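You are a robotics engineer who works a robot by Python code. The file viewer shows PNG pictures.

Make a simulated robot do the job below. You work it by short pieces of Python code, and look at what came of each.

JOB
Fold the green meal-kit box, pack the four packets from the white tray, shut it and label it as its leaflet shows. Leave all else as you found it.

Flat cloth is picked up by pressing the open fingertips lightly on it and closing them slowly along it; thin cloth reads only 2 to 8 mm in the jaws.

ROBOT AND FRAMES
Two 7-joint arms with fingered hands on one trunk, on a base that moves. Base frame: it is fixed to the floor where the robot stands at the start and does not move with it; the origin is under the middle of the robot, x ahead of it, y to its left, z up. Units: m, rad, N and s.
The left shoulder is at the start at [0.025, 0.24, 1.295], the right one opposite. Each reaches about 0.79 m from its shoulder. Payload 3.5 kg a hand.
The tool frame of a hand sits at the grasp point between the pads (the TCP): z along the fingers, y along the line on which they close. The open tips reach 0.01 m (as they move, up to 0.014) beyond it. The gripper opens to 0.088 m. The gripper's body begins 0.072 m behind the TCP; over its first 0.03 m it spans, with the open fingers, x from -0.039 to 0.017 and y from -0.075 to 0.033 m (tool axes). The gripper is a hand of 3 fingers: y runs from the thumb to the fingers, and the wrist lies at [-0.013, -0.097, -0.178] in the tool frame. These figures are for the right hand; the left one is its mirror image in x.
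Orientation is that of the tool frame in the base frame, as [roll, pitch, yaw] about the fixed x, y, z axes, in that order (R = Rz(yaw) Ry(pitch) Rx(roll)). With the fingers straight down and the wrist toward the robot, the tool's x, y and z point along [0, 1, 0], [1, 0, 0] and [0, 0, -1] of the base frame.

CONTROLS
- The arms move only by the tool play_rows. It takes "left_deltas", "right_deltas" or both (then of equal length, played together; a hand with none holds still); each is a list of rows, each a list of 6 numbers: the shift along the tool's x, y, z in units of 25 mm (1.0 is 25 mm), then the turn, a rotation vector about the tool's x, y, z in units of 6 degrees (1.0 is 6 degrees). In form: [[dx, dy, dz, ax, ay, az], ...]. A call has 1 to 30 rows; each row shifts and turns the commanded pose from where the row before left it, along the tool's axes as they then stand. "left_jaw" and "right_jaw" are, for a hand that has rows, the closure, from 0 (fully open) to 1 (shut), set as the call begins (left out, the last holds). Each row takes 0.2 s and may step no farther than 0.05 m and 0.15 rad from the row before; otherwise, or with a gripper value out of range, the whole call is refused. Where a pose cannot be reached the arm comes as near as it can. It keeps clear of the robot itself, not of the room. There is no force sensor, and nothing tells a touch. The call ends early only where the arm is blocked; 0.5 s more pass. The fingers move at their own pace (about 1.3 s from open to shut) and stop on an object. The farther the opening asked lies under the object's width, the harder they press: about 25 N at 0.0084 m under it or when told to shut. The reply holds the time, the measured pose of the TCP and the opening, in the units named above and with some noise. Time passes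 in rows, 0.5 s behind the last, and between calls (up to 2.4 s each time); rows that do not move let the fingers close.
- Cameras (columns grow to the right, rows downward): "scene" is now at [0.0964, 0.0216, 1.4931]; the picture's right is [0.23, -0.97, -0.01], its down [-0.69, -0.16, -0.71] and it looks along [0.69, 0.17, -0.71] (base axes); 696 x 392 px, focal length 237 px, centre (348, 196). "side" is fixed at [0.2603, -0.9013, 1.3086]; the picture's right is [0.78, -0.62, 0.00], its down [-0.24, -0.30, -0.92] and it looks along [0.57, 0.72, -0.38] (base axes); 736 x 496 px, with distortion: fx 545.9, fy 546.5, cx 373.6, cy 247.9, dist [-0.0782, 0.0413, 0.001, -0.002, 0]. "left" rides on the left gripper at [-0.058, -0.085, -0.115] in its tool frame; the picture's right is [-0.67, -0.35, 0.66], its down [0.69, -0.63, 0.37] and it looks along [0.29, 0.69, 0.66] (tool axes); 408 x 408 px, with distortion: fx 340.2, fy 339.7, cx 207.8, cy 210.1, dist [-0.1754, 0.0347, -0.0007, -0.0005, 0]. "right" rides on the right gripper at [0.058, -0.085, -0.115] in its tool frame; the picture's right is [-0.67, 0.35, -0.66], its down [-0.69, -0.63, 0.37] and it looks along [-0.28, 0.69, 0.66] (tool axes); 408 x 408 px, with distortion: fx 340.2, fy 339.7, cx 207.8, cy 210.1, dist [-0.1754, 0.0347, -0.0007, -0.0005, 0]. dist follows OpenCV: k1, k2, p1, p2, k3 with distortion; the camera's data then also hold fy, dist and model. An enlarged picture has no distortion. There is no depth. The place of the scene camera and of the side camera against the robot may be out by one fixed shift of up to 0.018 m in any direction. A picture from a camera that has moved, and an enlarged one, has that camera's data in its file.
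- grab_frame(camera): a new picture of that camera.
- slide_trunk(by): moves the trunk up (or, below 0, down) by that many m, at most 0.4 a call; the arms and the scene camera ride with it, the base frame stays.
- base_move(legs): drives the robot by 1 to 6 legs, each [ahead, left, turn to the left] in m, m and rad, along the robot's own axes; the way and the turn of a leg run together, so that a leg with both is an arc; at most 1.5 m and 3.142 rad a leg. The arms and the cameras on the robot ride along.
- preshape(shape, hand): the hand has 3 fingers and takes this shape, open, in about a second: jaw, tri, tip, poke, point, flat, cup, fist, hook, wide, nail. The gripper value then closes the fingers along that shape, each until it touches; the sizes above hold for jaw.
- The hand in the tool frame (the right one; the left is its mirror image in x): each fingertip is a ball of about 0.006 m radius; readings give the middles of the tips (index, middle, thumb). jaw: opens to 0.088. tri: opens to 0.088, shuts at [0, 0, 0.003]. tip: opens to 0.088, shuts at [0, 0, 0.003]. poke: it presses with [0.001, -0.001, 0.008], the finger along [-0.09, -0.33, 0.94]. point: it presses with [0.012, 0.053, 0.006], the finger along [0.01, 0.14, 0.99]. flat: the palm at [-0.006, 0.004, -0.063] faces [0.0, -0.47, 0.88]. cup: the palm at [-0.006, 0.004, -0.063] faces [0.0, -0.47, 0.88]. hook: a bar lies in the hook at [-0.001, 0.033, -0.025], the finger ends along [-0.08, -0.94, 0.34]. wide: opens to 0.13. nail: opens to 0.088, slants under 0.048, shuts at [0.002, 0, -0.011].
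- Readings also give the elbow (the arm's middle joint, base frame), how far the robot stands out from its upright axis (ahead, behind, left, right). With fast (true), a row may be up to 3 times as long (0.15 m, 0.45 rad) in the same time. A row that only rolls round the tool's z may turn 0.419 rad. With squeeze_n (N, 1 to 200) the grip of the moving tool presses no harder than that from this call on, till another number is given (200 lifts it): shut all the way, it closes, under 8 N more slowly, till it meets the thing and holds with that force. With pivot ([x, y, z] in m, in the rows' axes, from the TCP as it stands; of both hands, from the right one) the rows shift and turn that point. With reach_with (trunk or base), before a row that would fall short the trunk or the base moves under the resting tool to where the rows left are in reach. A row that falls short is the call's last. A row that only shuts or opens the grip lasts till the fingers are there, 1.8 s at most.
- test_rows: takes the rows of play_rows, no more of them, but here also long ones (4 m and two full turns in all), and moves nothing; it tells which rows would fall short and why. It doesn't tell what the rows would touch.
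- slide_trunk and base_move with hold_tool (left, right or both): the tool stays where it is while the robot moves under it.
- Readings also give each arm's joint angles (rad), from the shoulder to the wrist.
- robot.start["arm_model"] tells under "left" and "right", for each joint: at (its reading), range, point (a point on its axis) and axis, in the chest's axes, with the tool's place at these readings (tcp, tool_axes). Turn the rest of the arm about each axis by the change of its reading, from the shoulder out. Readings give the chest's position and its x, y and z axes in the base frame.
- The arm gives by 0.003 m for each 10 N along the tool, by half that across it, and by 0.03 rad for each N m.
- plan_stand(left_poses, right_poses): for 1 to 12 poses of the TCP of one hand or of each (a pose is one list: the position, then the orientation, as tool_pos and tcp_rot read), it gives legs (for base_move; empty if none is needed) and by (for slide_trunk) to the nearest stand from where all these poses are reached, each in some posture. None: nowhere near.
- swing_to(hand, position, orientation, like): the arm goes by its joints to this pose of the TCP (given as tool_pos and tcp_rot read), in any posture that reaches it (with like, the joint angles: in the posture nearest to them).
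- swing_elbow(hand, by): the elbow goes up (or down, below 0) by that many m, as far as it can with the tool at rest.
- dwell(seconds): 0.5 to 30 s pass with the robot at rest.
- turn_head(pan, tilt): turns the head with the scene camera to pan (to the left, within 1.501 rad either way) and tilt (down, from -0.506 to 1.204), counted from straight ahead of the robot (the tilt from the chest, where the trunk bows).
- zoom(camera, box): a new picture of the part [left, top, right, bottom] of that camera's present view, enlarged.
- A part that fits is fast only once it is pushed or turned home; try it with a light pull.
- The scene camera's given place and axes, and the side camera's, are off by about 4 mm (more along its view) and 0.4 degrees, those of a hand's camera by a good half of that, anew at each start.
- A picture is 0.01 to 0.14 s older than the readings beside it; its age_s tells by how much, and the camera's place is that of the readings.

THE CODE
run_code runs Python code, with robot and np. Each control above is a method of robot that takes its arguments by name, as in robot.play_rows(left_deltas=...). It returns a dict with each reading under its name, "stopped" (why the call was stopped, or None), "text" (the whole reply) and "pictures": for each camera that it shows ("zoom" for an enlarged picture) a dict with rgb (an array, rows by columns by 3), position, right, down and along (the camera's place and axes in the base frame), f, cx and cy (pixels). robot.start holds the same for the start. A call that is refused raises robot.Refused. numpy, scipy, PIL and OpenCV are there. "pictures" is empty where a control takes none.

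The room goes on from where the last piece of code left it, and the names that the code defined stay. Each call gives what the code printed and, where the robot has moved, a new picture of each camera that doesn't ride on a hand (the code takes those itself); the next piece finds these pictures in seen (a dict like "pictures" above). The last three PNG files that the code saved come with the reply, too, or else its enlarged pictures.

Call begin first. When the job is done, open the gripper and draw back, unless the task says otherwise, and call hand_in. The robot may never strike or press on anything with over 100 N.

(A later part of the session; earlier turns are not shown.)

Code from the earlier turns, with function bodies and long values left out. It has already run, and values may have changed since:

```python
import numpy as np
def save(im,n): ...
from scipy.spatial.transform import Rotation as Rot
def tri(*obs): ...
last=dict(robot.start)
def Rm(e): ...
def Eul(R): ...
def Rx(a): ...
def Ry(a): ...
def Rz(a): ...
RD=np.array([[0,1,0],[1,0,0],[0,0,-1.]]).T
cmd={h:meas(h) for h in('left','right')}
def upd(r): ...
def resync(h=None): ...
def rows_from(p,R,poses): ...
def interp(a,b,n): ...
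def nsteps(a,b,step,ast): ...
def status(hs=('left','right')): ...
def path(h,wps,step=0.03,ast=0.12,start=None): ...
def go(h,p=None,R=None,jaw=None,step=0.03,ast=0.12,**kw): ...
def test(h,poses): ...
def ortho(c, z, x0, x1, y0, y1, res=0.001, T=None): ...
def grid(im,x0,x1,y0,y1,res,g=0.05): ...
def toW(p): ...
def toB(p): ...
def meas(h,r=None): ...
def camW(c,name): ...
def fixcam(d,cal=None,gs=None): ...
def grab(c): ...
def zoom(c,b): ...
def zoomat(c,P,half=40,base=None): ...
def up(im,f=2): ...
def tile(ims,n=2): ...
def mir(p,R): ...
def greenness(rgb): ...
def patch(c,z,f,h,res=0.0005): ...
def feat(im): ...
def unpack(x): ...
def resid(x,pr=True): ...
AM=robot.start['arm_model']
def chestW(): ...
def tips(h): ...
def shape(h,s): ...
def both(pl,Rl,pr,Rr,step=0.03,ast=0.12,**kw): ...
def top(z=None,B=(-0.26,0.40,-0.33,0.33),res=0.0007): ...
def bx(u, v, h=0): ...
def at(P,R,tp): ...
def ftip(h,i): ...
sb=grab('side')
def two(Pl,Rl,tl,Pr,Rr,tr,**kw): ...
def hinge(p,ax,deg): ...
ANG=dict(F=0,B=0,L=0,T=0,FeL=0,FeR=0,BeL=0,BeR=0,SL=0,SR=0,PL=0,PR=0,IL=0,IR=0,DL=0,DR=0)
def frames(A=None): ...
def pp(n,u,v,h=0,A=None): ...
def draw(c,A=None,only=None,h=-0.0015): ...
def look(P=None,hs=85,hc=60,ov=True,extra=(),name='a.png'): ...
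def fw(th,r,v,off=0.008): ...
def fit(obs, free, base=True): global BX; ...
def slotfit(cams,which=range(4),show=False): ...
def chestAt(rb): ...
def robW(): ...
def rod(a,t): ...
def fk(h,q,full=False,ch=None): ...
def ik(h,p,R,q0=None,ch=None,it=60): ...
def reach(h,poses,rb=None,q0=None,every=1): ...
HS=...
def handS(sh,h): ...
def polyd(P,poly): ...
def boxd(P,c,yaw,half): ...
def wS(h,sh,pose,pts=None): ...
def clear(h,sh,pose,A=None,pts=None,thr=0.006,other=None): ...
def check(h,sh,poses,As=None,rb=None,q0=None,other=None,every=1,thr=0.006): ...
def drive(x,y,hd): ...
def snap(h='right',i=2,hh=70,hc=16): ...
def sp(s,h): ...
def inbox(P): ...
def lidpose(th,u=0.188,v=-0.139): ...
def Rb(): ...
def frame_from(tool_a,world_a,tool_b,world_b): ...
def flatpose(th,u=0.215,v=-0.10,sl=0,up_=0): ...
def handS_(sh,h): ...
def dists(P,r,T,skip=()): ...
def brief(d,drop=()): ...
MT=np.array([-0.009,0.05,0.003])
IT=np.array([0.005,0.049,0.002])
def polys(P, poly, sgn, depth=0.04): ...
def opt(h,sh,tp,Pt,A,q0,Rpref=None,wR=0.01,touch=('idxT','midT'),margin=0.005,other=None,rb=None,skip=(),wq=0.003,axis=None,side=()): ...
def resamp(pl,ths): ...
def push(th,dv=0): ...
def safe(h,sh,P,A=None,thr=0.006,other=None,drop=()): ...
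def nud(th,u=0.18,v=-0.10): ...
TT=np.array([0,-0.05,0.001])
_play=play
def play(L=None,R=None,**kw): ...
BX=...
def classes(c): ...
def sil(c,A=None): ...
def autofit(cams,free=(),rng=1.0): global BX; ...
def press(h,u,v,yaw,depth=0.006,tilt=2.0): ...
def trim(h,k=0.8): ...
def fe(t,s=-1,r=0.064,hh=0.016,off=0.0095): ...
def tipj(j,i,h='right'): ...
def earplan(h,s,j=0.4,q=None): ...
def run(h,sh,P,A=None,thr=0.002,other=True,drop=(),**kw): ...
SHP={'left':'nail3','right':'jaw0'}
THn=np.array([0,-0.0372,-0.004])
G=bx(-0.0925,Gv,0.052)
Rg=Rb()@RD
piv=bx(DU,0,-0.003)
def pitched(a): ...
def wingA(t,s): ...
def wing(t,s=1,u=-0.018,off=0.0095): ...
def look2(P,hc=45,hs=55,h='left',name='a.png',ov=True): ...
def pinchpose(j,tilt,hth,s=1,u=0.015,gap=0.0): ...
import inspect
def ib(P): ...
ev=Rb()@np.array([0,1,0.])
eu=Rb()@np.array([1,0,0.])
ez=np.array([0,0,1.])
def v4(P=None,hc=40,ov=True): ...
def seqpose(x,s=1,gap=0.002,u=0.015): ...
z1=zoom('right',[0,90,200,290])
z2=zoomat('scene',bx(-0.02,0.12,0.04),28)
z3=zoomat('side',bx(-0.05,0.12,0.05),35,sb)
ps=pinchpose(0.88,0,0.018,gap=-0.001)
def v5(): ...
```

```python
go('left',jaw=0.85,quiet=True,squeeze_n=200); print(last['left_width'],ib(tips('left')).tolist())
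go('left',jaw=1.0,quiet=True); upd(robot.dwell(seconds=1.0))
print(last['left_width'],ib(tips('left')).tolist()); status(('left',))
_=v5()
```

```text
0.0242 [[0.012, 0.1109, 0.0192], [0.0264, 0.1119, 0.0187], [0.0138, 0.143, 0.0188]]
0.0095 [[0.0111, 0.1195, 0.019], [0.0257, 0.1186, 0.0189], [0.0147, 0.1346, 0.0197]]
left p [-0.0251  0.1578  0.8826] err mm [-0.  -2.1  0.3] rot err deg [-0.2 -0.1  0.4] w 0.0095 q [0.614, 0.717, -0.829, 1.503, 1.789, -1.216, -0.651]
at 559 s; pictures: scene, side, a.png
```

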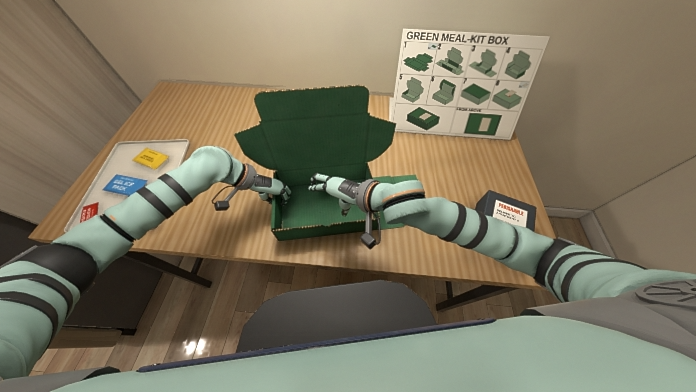

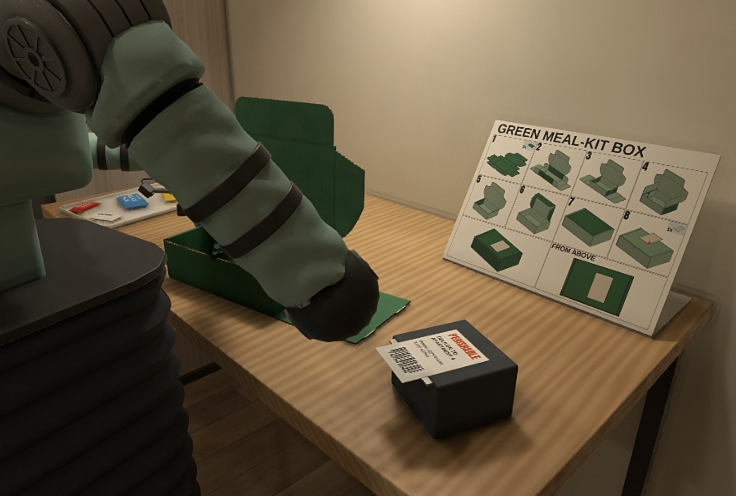

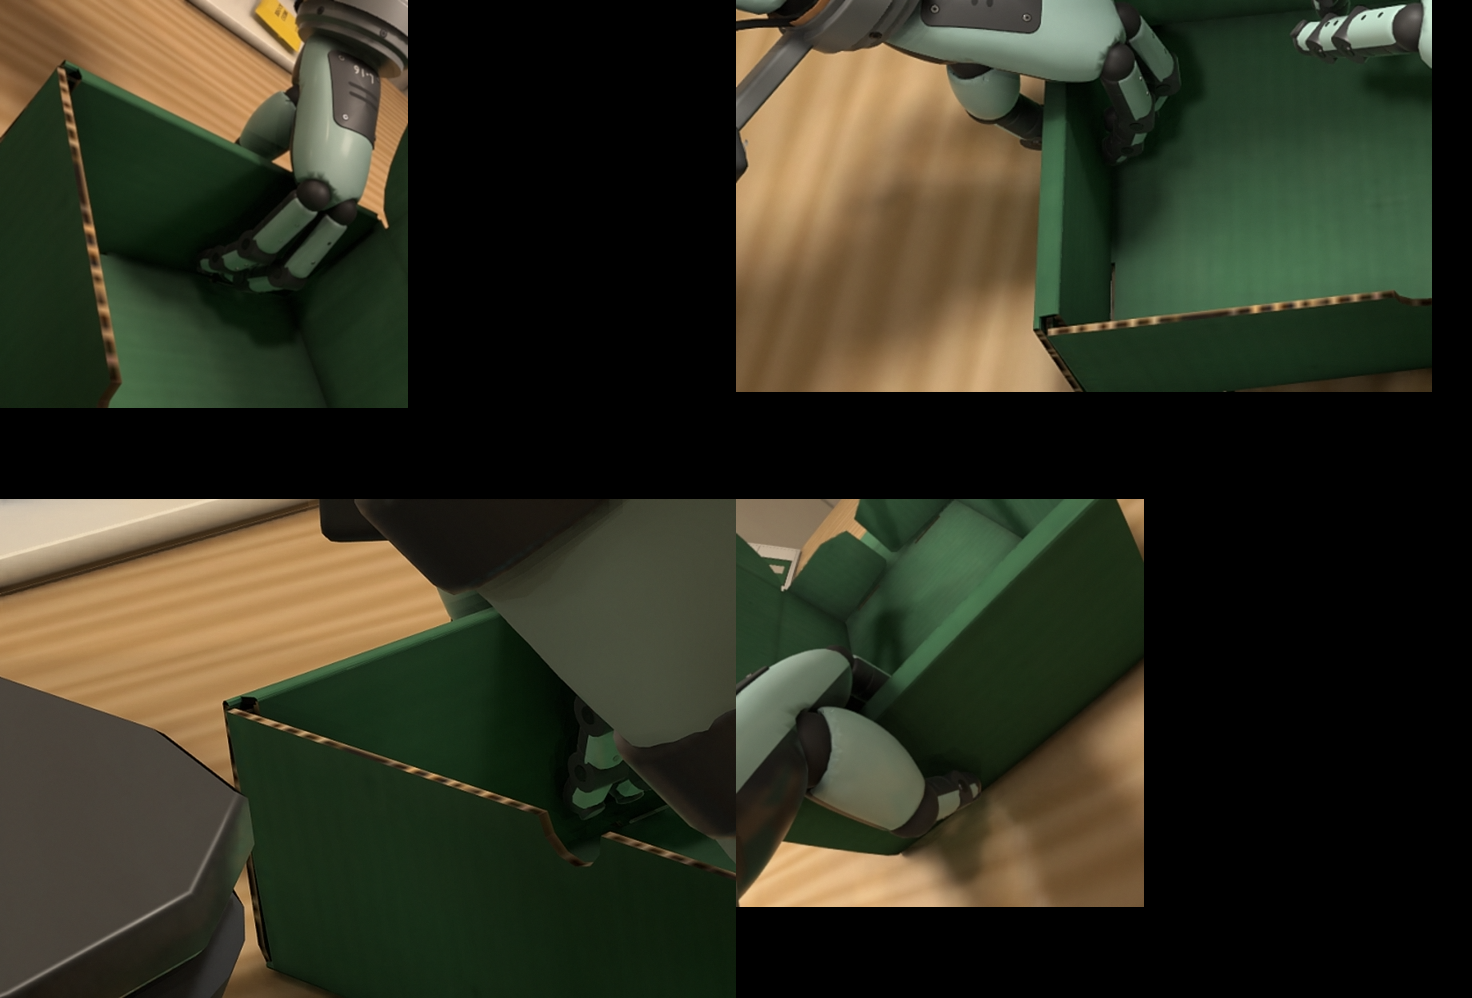

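```python
go('left',jaw=0.6,quiet=True); upd(robot.dwell(seconds=1.5))
print(last['left_width'],ib(tips('left')).tolist())
_=v5()
```

```text
0.0338 [[0.0128, 0.104, 0.0179], [0.0272, 0.1053, 0.0187], [0.0126, 0.1513, 0.0194]]
at 566 s; pictures: scene, side, a.png
```

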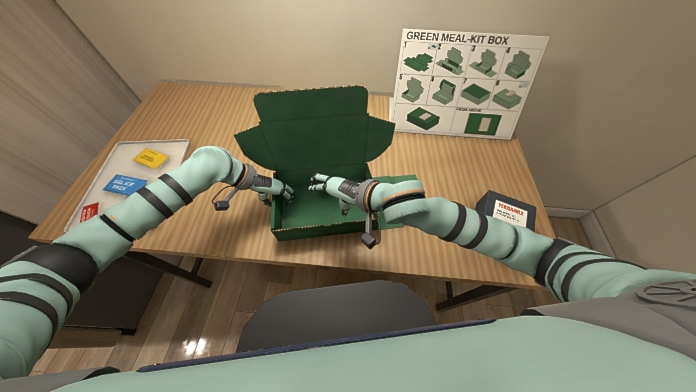

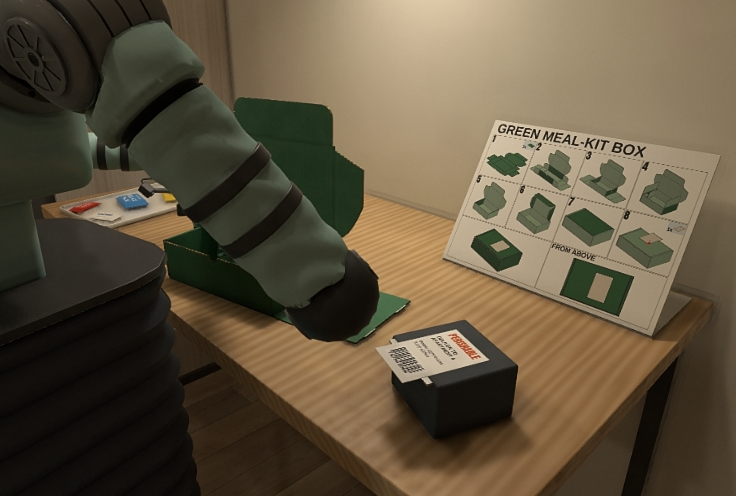

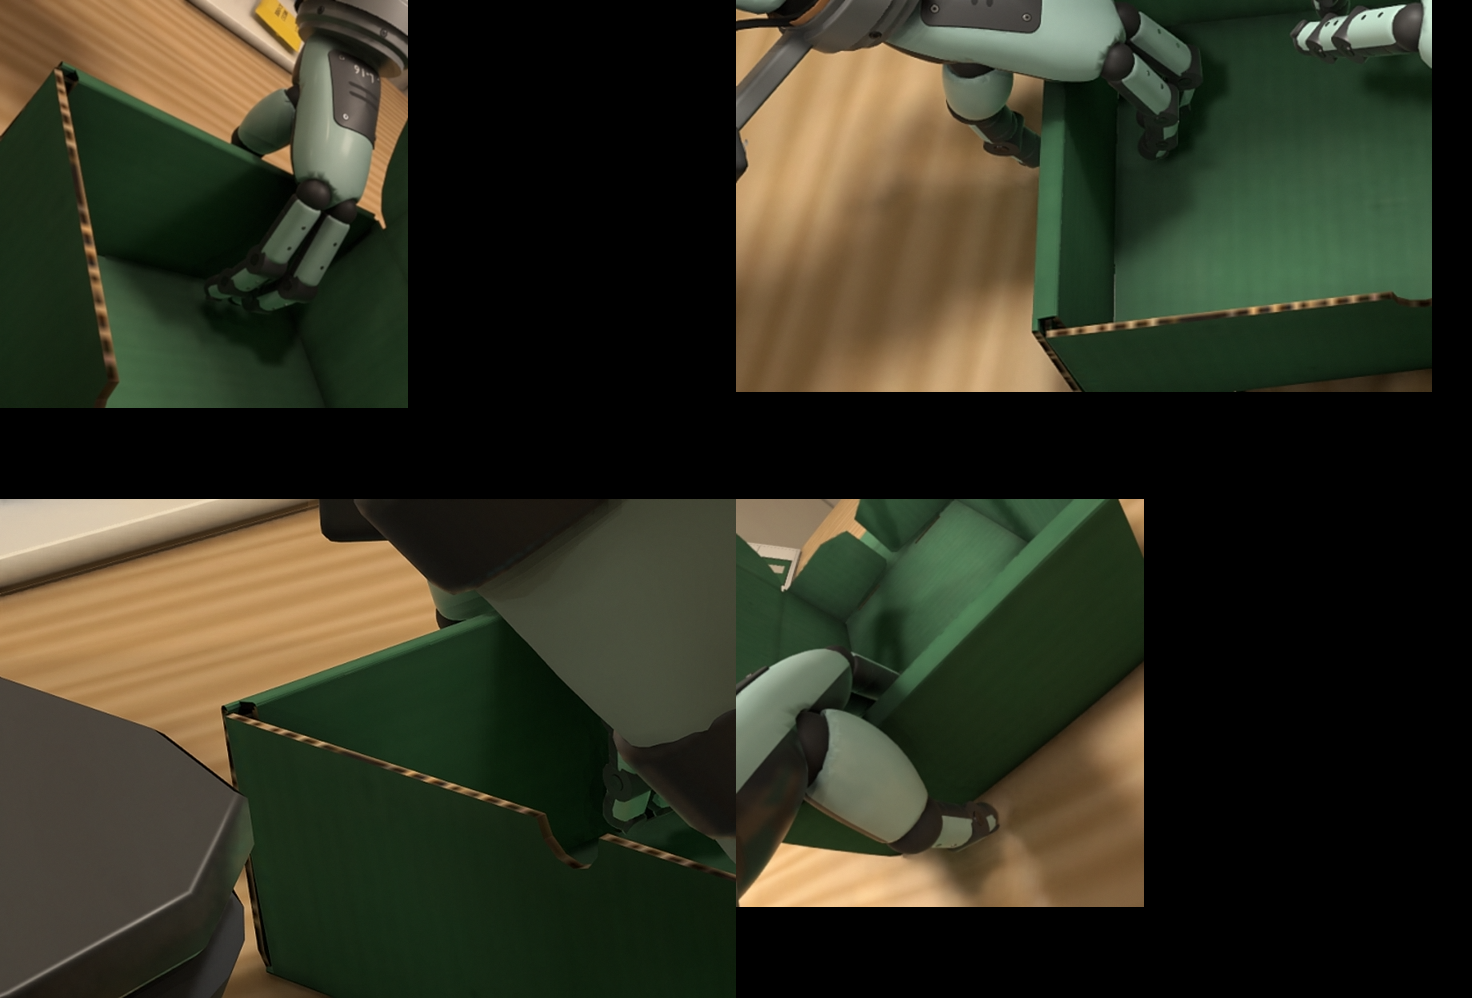

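```python
ANG.update(SL=90,PL=90,IL=90)
go('right',cmd['right'][0]+0.06*ez,step=0.02,quiet=True)
go('left',jaw=0.95,quiet=True,squeeze_n=15); upd(robot.dwell(seconds=0.8))
p0,R0=cmd['left']
P=path('left',[(p0+[0.0,0.11,0.0005],None)],step=0.01)
check('left',0.9,P[::5],thr=-1)
play(L=P,quiet=True)
print(last['left_width']); status()
go('left',jaw=0.55,quiet=True); upd(robot.dwell(seconds=0.6))
go('left',cmd['left'][0]+0.11*ez,step=0.015,quiet=True)
BX=BX+np.array([0,0.105,2.0])
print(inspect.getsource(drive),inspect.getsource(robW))
a,b=look(ov=True)
```

```text
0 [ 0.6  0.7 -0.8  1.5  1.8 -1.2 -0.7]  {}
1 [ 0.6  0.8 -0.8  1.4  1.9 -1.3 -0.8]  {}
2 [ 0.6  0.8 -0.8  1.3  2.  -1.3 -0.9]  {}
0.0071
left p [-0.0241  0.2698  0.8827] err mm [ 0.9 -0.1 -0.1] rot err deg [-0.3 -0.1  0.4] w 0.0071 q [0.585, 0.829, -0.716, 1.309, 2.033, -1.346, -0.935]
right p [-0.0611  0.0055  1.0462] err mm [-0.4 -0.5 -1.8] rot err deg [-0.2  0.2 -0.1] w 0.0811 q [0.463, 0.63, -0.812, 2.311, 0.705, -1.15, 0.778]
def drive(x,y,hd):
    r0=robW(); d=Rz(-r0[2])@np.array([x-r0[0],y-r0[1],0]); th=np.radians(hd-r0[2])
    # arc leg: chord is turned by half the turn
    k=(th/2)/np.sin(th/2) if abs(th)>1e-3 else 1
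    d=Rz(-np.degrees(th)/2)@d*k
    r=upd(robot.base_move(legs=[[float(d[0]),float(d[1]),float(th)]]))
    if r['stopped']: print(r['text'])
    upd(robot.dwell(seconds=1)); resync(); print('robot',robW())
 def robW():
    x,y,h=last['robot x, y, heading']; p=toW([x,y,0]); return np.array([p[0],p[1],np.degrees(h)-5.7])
at 579 s; pictures: scene, side, a.png
```

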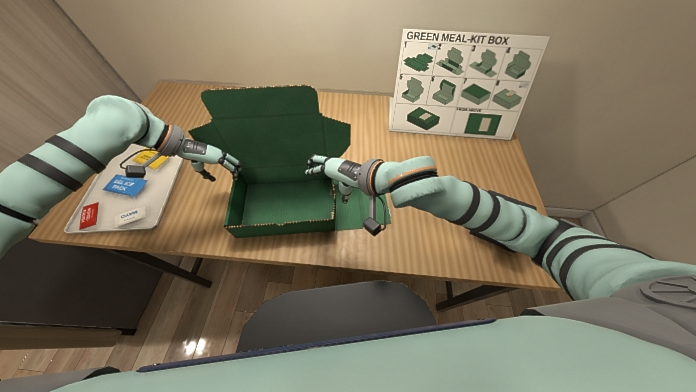

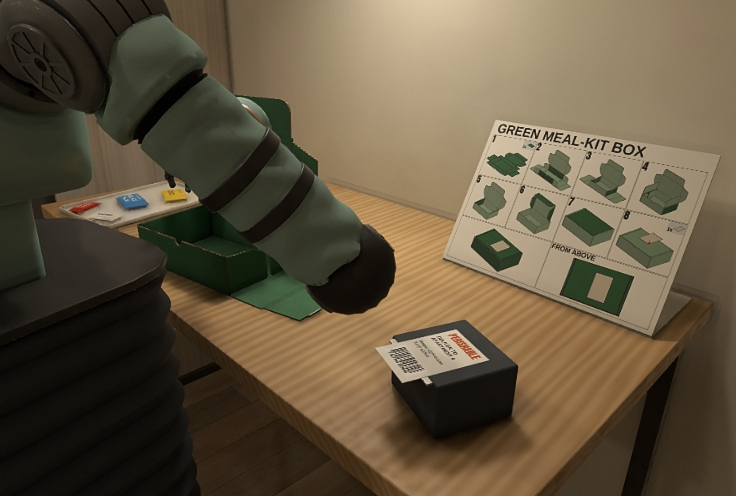

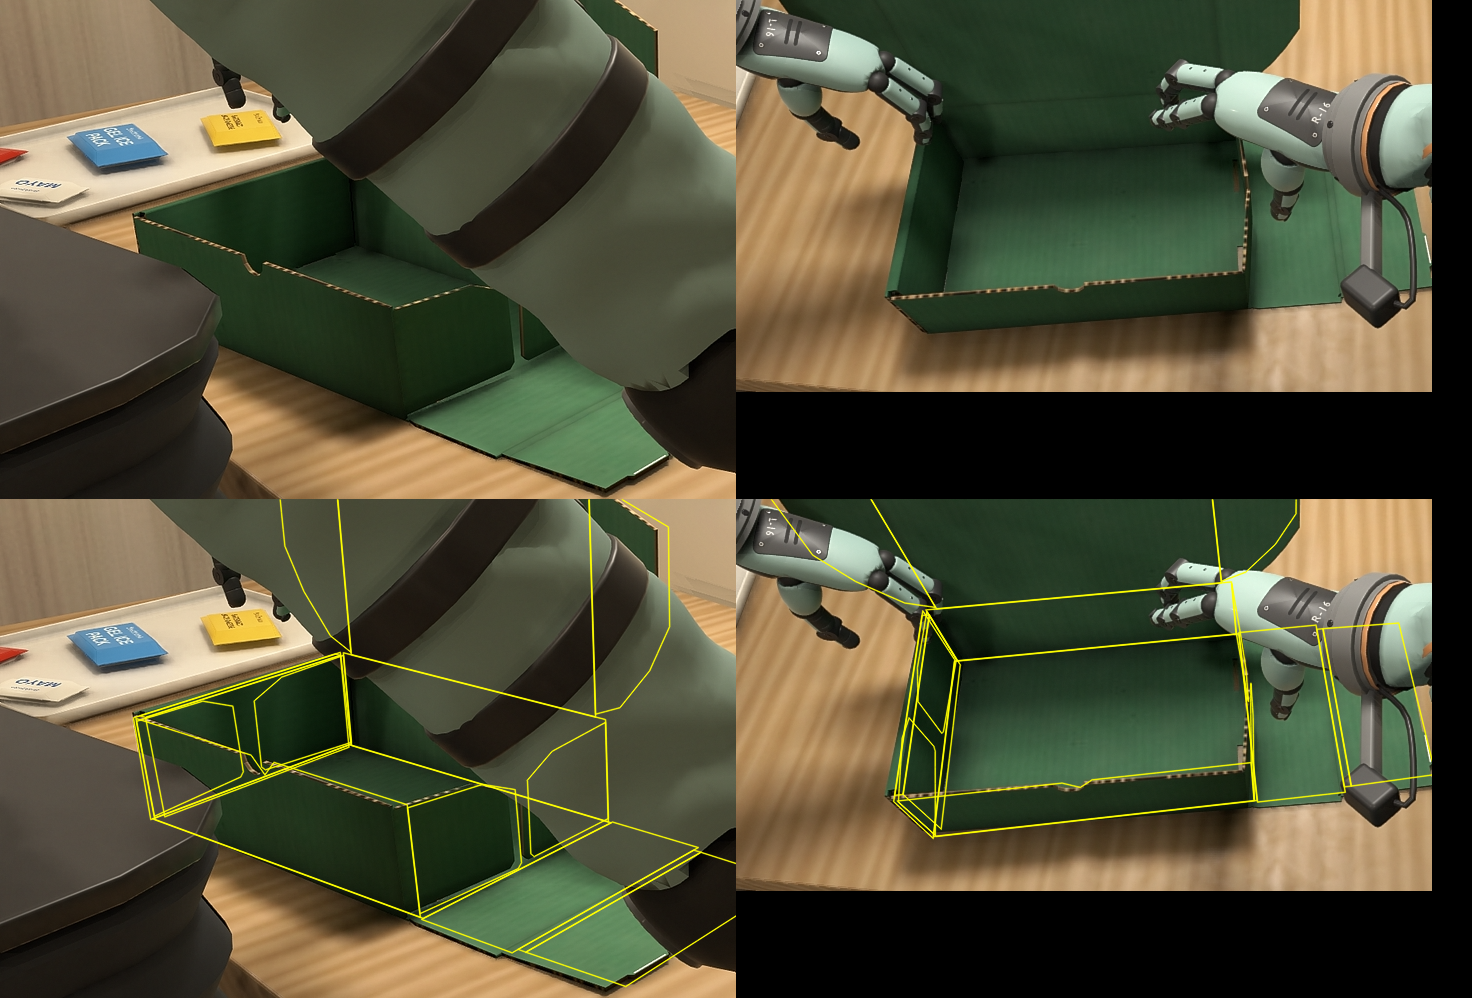

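```python
go('left',cmd['left'][0]+0.04*ez-0.03*eu,step=0.02,quiet=True,jaw=0); SHP['left']='jaw0'
go('right',cmd['right'][0]+0.02*ez-0.14*ev,step=0.03,quiet=True)
drive(-0.423,0.085,9.0)
status()
a=zoomat('side',bx(0,-0.03,0.08),110,sb); b=zoomat('scene',bx(0,-0.03,0.06),75)
autofit([a,b],free=('F','B'))
save(tile([draw(a),draw(b)]),'a.png')
```

```text
robot [-0.4228  0.0871  8.7958]
left p [-0.0472  0.3979  1.0331] err mm [0. 0. 0.] rot err deg [0. 0. 0.] w 0.0831 q [0.665, 1.141, -0.658, 1.752, 2.218, -1.44, -0.567]
right p [-0.0483  0.0029  1.0655] err mm [0. 0. 0.] rot err deg [0. 0. 0.] w 0.0811 q [0.297, 1.223, -0.604, 2.412, 0.953, -0.648, 0.541]
BX [-0.0196  0.1376  9.6419] {'F': 94.8, 'B': 88.9} 4577
at 587 s; pictures: scene, side, a.png
```

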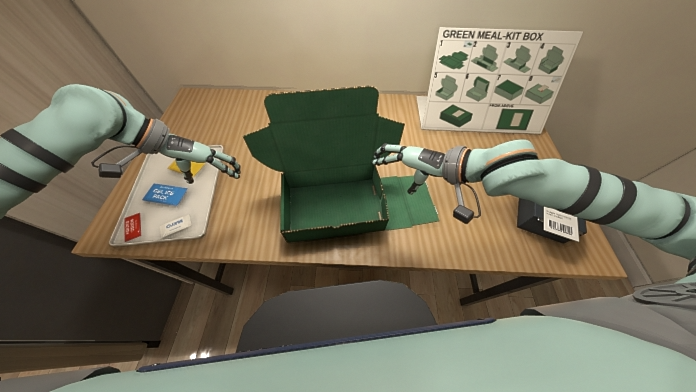

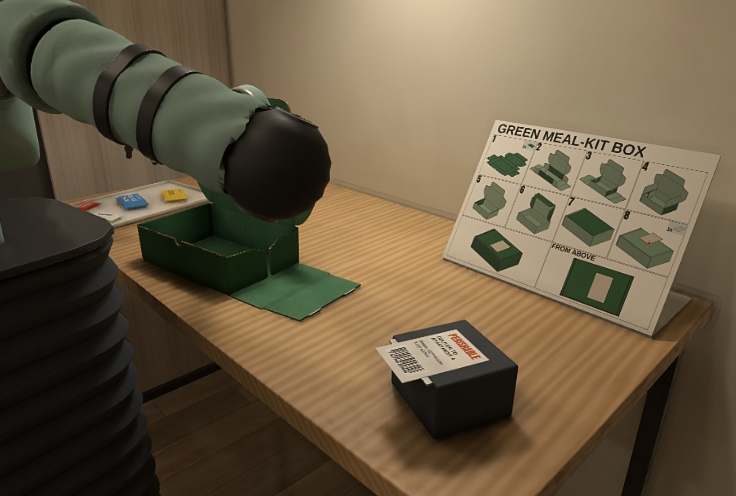

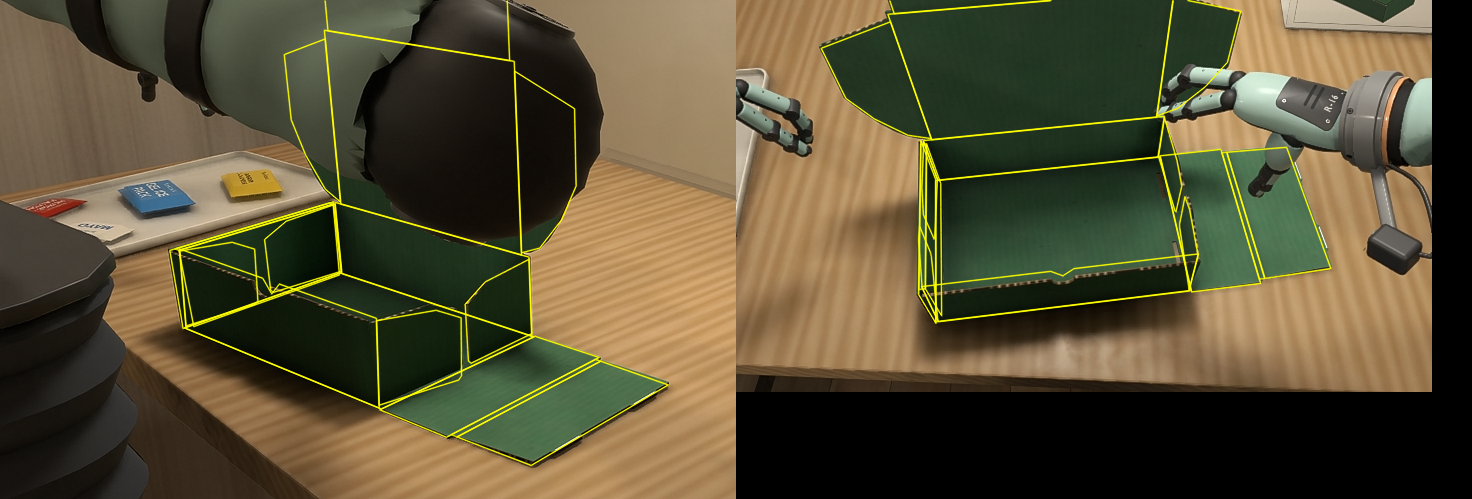

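```python
ANG['F']=89.5; ANG['B']=88.9
import types
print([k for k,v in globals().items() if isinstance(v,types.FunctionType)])
print(THn,IT,MT,TT)
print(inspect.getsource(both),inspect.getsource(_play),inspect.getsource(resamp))
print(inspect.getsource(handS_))
```

```text
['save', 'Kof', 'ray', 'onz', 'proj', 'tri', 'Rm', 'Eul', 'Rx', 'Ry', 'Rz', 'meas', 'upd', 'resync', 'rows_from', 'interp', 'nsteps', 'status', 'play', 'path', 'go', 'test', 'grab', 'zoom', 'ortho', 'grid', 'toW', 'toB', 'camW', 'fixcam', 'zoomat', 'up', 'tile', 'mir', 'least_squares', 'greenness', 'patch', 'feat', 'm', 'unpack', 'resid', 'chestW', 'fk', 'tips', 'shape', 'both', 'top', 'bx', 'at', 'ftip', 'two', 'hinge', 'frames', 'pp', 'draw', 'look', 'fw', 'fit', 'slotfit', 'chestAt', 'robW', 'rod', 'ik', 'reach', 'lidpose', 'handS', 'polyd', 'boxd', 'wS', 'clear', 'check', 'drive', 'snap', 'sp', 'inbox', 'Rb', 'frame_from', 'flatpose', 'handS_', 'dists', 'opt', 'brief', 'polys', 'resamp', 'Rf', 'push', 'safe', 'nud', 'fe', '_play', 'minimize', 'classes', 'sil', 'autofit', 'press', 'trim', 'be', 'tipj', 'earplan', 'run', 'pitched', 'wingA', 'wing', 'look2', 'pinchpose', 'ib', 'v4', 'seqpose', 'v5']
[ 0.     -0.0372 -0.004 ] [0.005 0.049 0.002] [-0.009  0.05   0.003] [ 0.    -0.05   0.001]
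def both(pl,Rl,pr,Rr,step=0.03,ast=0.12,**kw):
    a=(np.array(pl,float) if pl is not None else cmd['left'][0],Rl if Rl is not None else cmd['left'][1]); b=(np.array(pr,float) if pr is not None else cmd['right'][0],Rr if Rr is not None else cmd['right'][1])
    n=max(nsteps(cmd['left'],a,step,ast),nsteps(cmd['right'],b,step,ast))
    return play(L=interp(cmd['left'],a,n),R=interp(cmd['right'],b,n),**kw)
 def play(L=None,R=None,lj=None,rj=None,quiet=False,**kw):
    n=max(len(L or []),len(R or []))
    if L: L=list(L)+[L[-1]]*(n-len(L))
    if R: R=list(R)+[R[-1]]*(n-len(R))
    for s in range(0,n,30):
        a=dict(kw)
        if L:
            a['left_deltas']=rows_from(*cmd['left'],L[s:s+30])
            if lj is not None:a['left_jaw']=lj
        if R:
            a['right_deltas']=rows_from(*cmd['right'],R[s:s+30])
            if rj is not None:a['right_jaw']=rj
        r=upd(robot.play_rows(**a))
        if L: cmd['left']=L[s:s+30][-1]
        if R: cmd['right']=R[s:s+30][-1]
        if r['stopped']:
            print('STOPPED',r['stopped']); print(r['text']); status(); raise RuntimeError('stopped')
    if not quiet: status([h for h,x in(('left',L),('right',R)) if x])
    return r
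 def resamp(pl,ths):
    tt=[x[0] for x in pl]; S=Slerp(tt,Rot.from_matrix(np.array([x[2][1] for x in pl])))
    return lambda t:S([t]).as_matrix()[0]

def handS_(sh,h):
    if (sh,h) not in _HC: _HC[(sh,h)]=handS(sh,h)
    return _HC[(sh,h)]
at 587 s; pictures: none, as the robot has not moved
```

```python
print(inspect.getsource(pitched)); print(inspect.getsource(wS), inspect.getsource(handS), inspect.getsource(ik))
for v in (0.03,-0.03):
  for yaw in (0,-10,-20):
    for tilt in (0,-8):
        R=Rb()@Rz(yaw)@Ry(-tilt)@RD
        ps=(bx(-0.088,v,0.045),R)
        q,e,pts=ik('left',*ps); print(v,yaw,tilt,np.round(q,2),round(e,4),brief(clear('left',0.5,ps,None,pts,0.006)))
```

```text
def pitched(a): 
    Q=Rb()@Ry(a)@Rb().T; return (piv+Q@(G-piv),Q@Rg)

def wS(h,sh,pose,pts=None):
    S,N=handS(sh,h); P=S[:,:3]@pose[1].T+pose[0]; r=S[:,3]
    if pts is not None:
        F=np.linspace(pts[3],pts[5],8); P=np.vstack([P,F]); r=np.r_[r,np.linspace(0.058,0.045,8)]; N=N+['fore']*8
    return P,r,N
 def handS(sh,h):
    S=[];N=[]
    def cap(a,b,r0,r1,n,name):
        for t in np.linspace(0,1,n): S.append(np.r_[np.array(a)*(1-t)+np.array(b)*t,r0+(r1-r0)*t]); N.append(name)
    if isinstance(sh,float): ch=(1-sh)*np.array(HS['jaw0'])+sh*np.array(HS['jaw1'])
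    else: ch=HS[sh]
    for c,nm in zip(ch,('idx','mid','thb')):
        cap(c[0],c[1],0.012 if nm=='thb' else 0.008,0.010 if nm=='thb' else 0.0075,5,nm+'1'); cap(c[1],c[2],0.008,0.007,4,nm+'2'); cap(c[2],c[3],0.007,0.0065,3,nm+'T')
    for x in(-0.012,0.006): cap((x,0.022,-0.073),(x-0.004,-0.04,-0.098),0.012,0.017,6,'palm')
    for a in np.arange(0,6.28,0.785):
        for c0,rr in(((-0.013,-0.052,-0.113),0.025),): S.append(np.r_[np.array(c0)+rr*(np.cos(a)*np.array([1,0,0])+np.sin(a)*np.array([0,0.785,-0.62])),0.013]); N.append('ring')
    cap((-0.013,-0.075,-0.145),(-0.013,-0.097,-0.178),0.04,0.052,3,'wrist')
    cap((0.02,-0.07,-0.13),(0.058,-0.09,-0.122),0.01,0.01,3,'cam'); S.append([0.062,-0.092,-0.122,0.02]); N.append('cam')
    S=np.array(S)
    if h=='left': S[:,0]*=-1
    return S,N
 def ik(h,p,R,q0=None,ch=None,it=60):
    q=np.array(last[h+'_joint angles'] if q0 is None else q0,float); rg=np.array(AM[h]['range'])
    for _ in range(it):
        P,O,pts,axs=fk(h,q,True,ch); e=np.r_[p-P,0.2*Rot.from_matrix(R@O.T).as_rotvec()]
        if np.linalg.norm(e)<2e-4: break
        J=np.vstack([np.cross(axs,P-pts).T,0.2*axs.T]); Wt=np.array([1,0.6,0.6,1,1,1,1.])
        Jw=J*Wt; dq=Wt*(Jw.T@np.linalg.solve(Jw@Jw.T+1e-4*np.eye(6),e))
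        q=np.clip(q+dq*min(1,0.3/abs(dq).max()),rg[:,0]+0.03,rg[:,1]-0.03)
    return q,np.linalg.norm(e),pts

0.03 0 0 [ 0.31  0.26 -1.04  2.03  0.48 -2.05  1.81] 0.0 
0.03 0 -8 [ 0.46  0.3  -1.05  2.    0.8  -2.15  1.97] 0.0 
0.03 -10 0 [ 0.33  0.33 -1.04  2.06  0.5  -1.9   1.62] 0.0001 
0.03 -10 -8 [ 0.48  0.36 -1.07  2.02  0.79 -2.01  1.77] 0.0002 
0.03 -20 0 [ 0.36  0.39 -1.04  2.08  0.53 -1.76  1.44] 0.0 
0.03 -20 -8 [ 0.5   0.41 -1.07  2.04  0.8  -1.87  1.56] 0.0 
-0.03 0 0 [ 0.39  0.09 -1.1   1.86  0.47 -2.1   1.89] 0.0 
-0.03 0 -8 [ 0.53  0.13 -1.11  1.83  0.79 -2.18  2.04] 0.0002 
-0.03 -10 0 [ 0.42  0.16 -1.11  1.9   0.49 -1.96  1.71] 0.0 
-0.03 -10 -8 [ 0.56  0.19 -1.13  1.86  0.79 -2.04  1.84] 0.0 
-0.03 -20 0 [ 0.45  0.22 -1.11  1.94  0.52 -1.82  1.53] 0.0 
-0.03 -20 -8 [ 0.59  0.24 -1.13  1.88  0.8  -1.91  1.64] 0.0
at 587 s; pictures: none, as the robot has not moved
```

```python
print(AM['left']['range'],AM['right']['range']); print(G,piv,np.round(Rot.from_matrix(Rg@RD.T).as_euler('xyz',degrees=True),1))
for t in (8,20,40,60,90,120,150,186):
    ps=wing(t,-1); q,e,pts=ik('right',*ps); print(t,np.round(q,2),round(e,4),ib(ps[0])[0],brief(clear('right','nail3',ps,wingA(t,-1),pts,0.004)))
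```

```text
[[-1.15192, 2.96706], [-0.40143, 2.56563], [-2.56563, 2.56563], [0.03491, 2.51327], [-2.86234, 2.86234], [-2.86234, 2.86234], [-3.00197, 3.00197]] [[-1.15192, 2.96706], [-0.40143, 2.56563], [-2.56563, 2.56563], [0.03491, 2.51327], [-2.86234, 2.86234], [-2.86234, 2.86234], [-3.00197, 3.00197]]
[-0.1094  0.0483  0.9135] [0.072  0.0525 0.8585] [ 0.   0.  10.9]
8 [ 0.84  1.17 -1.71  1.39  0.18  0.94  0.33] 0.0 [-0.0057 -0.2473  0.0279] thb2-IR:4 thbT-IR:0
20 [ 0.9   1.23 -1.73  1.49  0.17  0.92  0.37] 0.0 [-0.0067 -0.2397  0.0577] thbT-IR:0
40 [ 0.23  1.02 -0.53  1.61  2.64 -1.01 -1.34] 0.0 [-0.0084 -0.2147  0.1013] thbT-IR:0
60 [ 0.31  1.06 -0.6   1.73  2.62 -0.93 -1.29] 0.0 [-0.01   -0.1783  0.135 ] thbT-IR:0
90 [ 0.53  1.05 -0.81  1.85  2.42 -0.76 -1.1 ] 0.0 [-0.0122 -0.1074  0.1545] thbT-IR:0
120 [ 0.63  1.02 -0.94  1.91  2.13 -0.58 -0.87] 0.0 [-0.01   -0.0747  0.1482] thbT-IR:0
150 [ 0.68  0.95 -1.04  1.91  1.76 -0.5  -0.54] 0.0 [-0.0078 -0.0485  0.1267] thbT-IR:0
186 [ 0.65  0.84 -1.05  1.87  1.34 -0.54 -0.15] 0.0 [-0.0042 -0.0349  0.0877] thb2-IR:2 thbT-IR:0
at 587 s; pictures: none, as the robot has not moved
```

```python
Rg=Rb()@RD; G=bx(-0.088,0.02,0.052); piv=bx(0.0865,0.02,-0.003)
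PL=path('left',[(bx(-0.06,0.16,0.17),Rb()@Rz(-45)@RD),(G+0.08*ez,Rg)],step=0.03)
print(safe('left','jaw0',PL,None,0.01,('right','jaw0',cmd['right'])))
w6=wing(6,-1); app=(w6[0]-0.035*ev,w6[1])
w90=wing(90,-1); w50=wing(50,-1)
PR=path('right',[(w90[0]+0.02*ez-0.06*ev,w90[1]),(w50[0]-0.07*ev,w50[1]),(app[0]+0.04*ez,app[1])],step=0.03)
check('right','nail3',PR+[app],every=2,thr=0.01)
```

```text
True
0 [ 0.4  1.3 -0.7  2.3  1.2 -0.4  0.2]  {}
2 [ 0.4  1.3 -0.7  2.1  2.2 -0.5 -0.9]  {}
4 [ 0.4  1.2 -0.7  1.8  2.6 -0.9 -1.2]  {}
6 [ 0.3  1.2 -0.6  1.7  2.8 -1.  -1.3]  {}
8 [ 0.2  1.1 -0.5  1.5  2.8 -1.2 -1.4]  {}
10 [ 0.2  1.  -0.5  1.4  2.8 -1.1 -1.5]  {}
at 587 s; pictures: none, as the robot has not moved
```

```python
play(L=PL,lj=0.45,quiet=True); SHP['left']=0.45
play(R=PR[:3],quiet=False)
shape('right','nail')
play(R=PR[3:],rj=0.3,quiet=False); SHP['right']='nail3'
upd(robot.dwell(seconds=0.8)); print(np.array(last['right_fingertips']), ib(tips('right')), ib(tips('left')))
a,b=look(bx(0,-0.1,0.04),extra=())
```

```text
right p [-0.0213 -0.014   1.0475] err mm [-0.1  2.6 -0.3] rot err deg [ 0.  -0.3 -0.1] w 0.0811 q [0.442, 1.286, -0.754, 2.091, 2.222, -0.489, -0.883]
right p [ 0.0248 -0.14    0.9204] err mm [ 2.3  2.3 -3.9] rot err deg [-0.   0.1  0.4] w 0.0616 q [0.122, 0.852, -0.244, 1.4, 2.512, -1.295, -1.26]
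[[ 0.      0.0368 -0.003 ]
 [-0.0069 -0.0028 -0.0397]
 [ 0.0004 -0.0376 -0.0041]] [[ 0.0083 -0.2536  0.082 ]
 [-0.0048 -0.3056  0.0911]
 [-0.0152 -0.312   0.0423]] [[-0.0549  0.0172  0.1288]
 [-0.0562  0.031   0.1293]
 [-0.1162  0.0221  0.1296]]
at 600 s; pictures: scene, side, a.png
```

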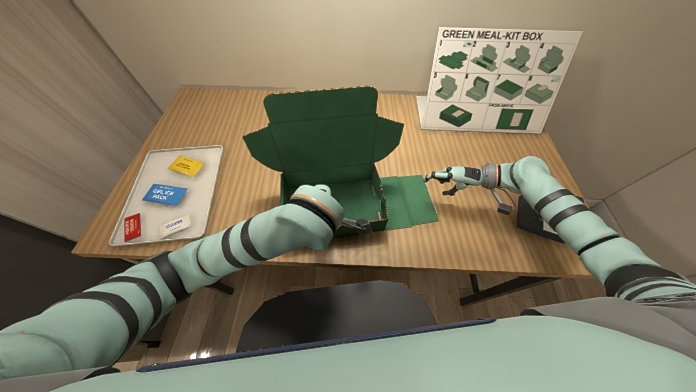

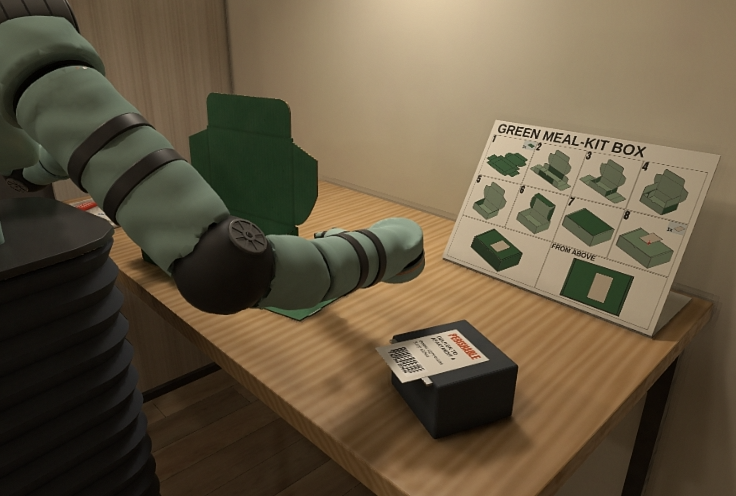

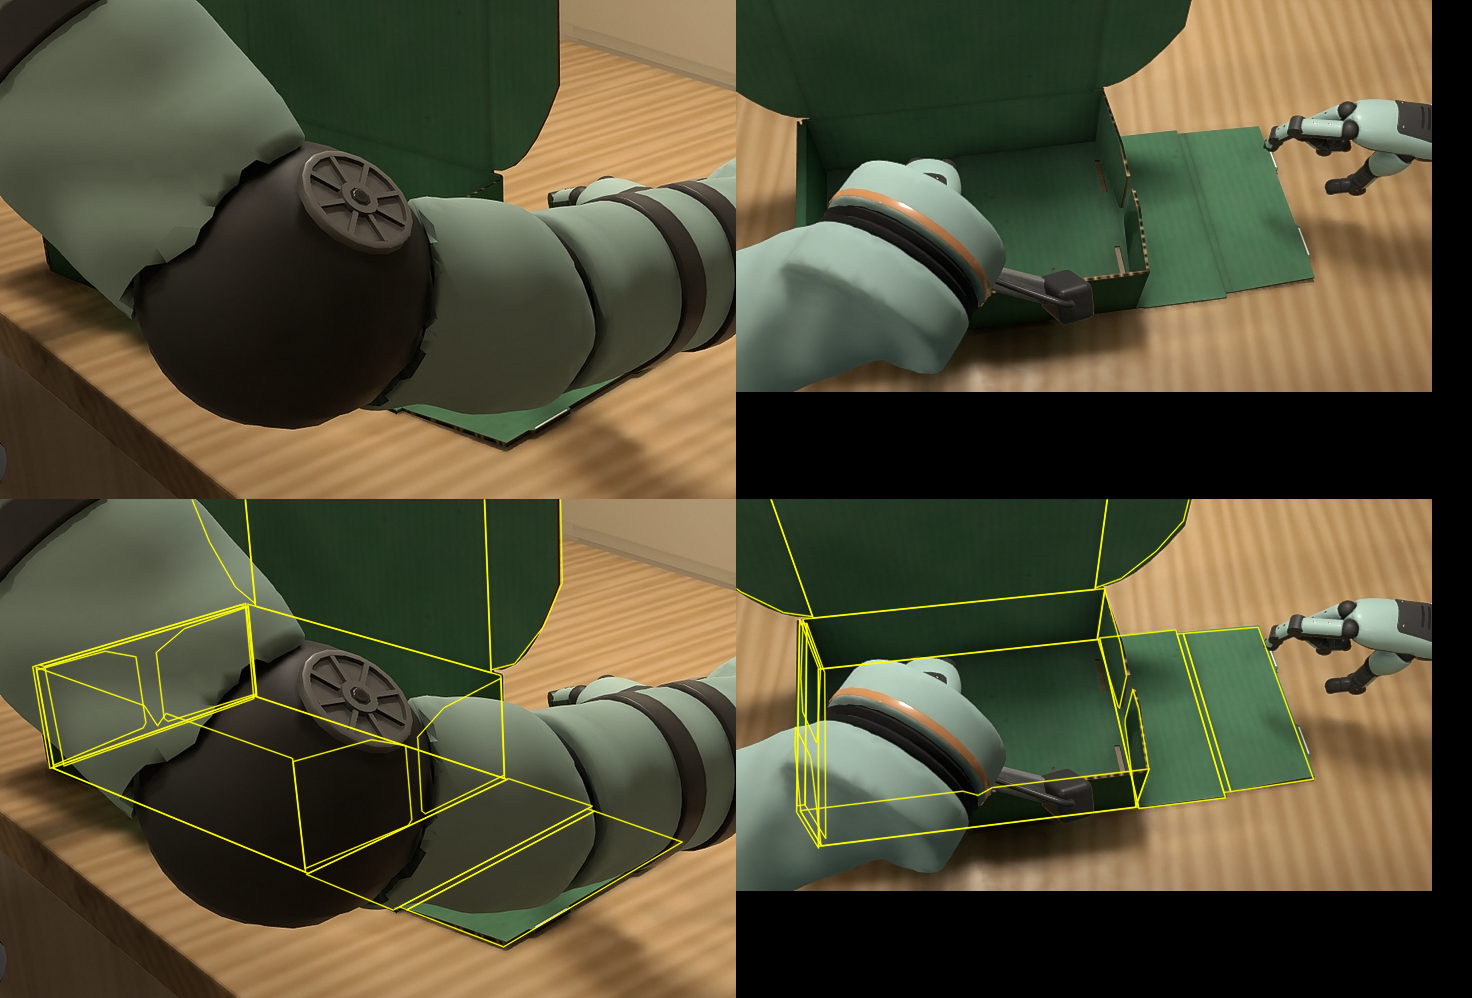

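```python
def armclear(h='right'):
    q=np.array(last[h+'_joint angles']); p,R,pts,_=fk(h,q,True); 
    F=np.linspace(pts[3],pts[5],8); r=np.linspace(0.065,0.05,8)
    d=boxd(F,np.array([-0.05,-0.435,0.895]),-22,np.array([0.08,0.06,0.037]))-r
    return np.round(pts[3],3),np.round(pts[5],3),round(float(d.min()),3)
print(armclear())
go('left',G,Rg,step=0.015,quiet=True)
print(ib(tips('left')))
go('left',jaw=0.8,quiet=True,squeeze_n=20); go('left',jaw=1.0,quiet=True); upd(robot.dwell(seconds=0.8))
print(last['left_width'],ib(tips('left')))
go('right',app[0]+0.012*ez,step=0.01); print(ib(tips('right')),armclear())
_=look(bx(0,-0.1,0.04),extra=('left','right'))
```

```text
(array([-0.276, -0.357,  1.093]), array([-0.001, -0.317,  1.019]), 0.056)
[[-0.0549  0.0163  0.0499]
 [-0.0561  0.0301  0.0505]
 [-0.1162  0.0211  0.0507]]
0.0 [[-0.0807  0.0147  0.0515]
 [-0.0809  0.0295  0.0512]
 [-0.0906  0.0203  0.0505]]
right p [ 0.0237 -0.1411  0.8969] err mm [1.2 1.2 0.6] rot err deg [0.1 0.1 0.4] w 0.0616 q [0.134, 0.803, -0.25, 1.312, 2.51, -1.33, -1.316]
[[ 0.0067 -0.2548  0.058 ]
 [-0.0063 -0.3069  0.0671]
 [-0.0167 -0.3132  0.0183]] (array([-0.274, -0.346,  1.082]), array([-0.002, -0.319,  0.993]), 0.035)
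at 606 s; pictures: scene, side, a.png
```

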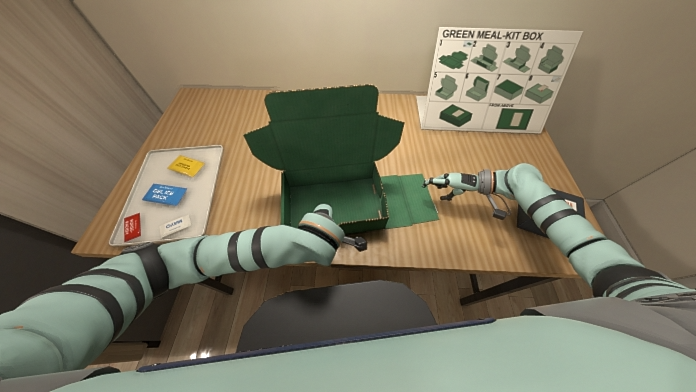

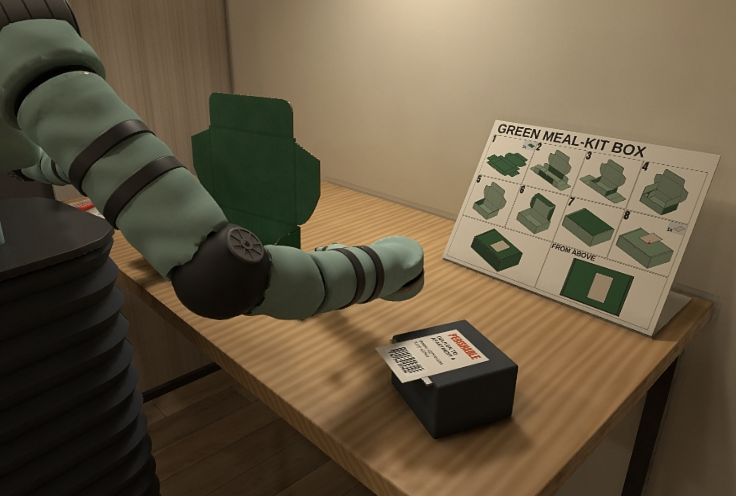

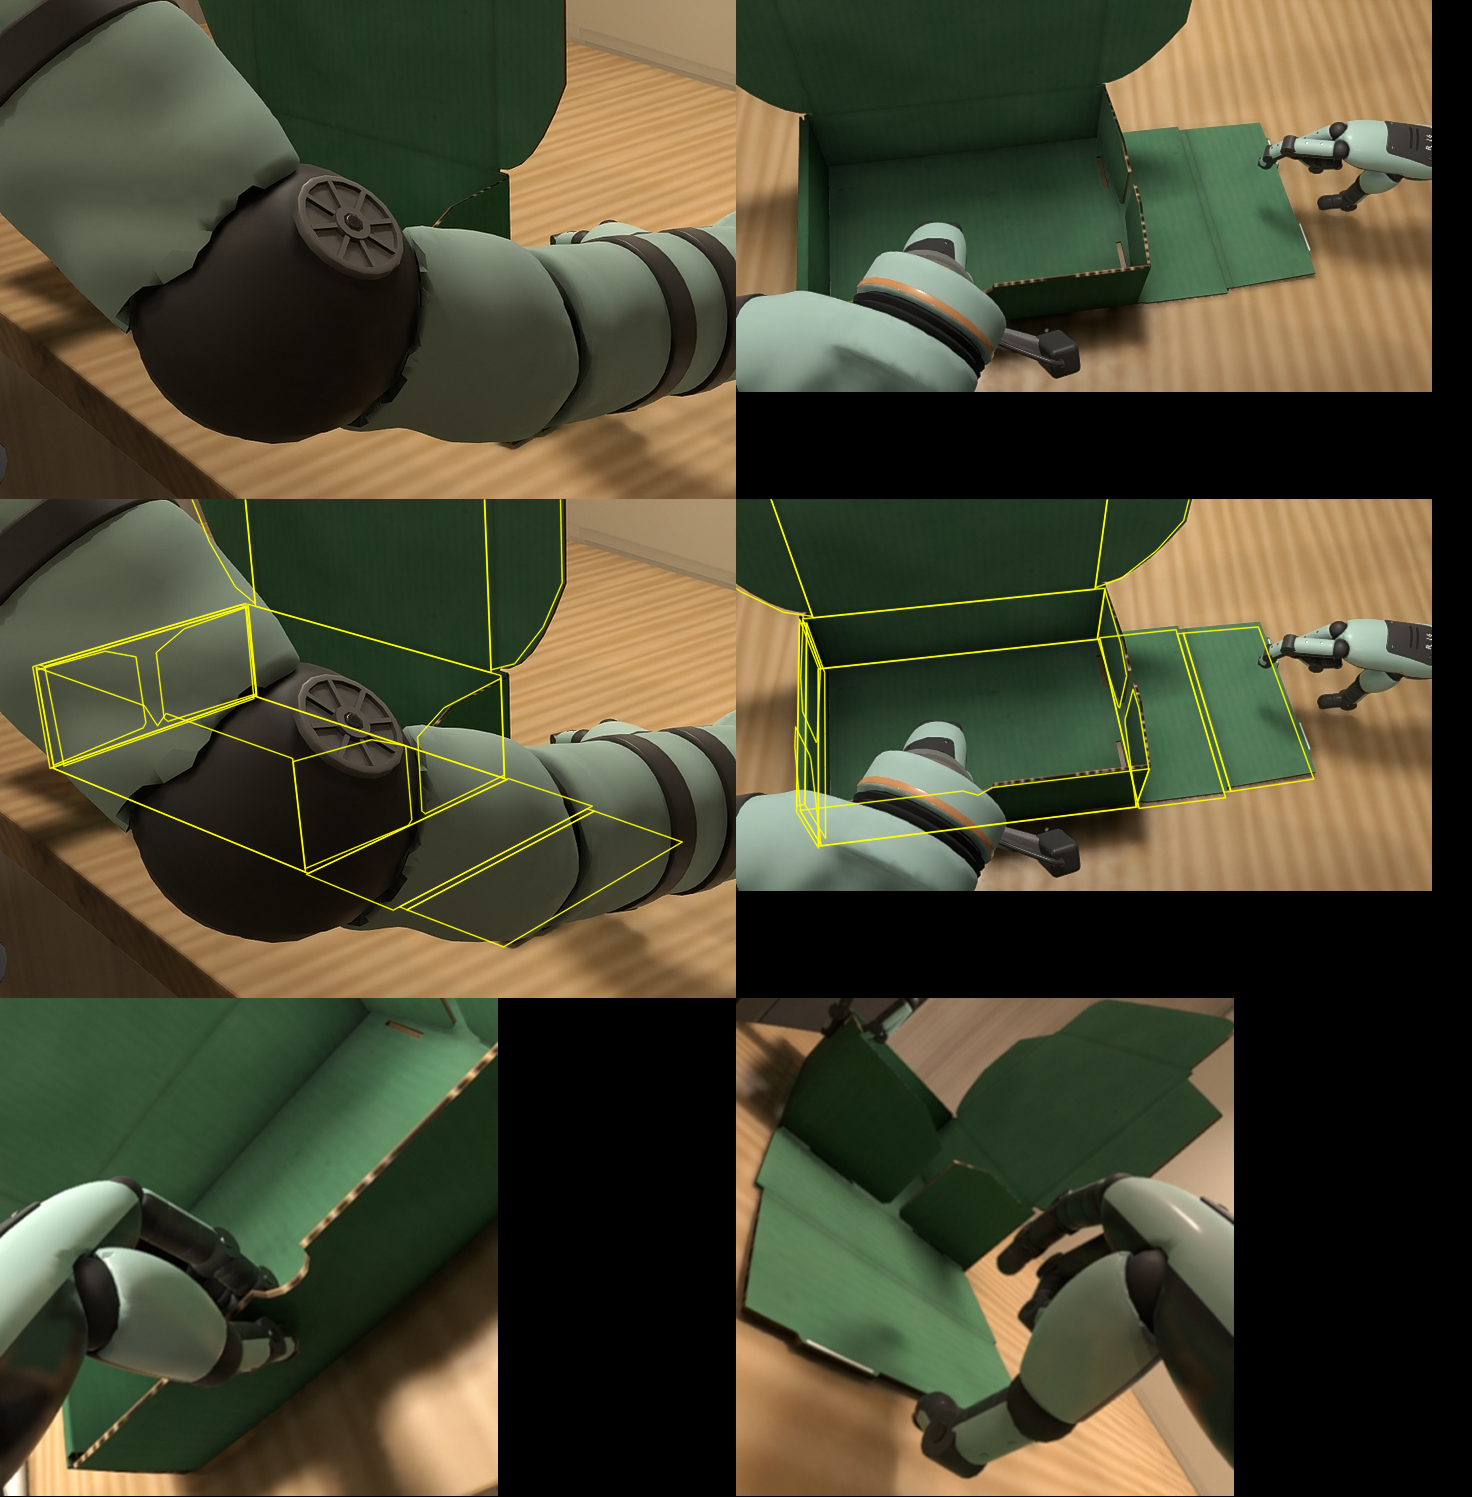

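```python
BX=BX+np.r_[0.003*eu[:2],0]
piv=bx(0.0865,0.02,-0.003)
play(L=[pitched(a) for a in np.linspace(1,10,8)],quiet=True)
w6=wing(6,-1); app=(w6[0]-0.035*ev,w6[1])
go('right',app[0]+0.001*ez,step=0.005); print(ib(tips('right')),armclear())
b=zoomat('scene',bx(0,-0.25,0.02),35); gr=grab('right'); z=zoom('right',[0,200,208,408])
save(tile([b['rgb'],up(gr['rgb'],1.2),z['rgb']]),'a.png')
```

```text
right p [ 0.0277 -0.1386  0.8864] err mm [2.2 3.1 1.1] rot err deg [ 0.1 -0.   0.4] w 0.0616 q [0.154, 0.78, -0.257, 1.264, 2.508, -1.344, -1.337]
[[ 0.008  -0.2531  0.0475]
 [-0.0051 -0.3052  0.0566]
 [-0.0154 -0.3115  0.0078]] (array([-0.269, -0.34 ,  1.079]), array([ 0.001, -0.317,  0.983]), 0.031)
at 609 s; pictures: scene, side, a.png
```

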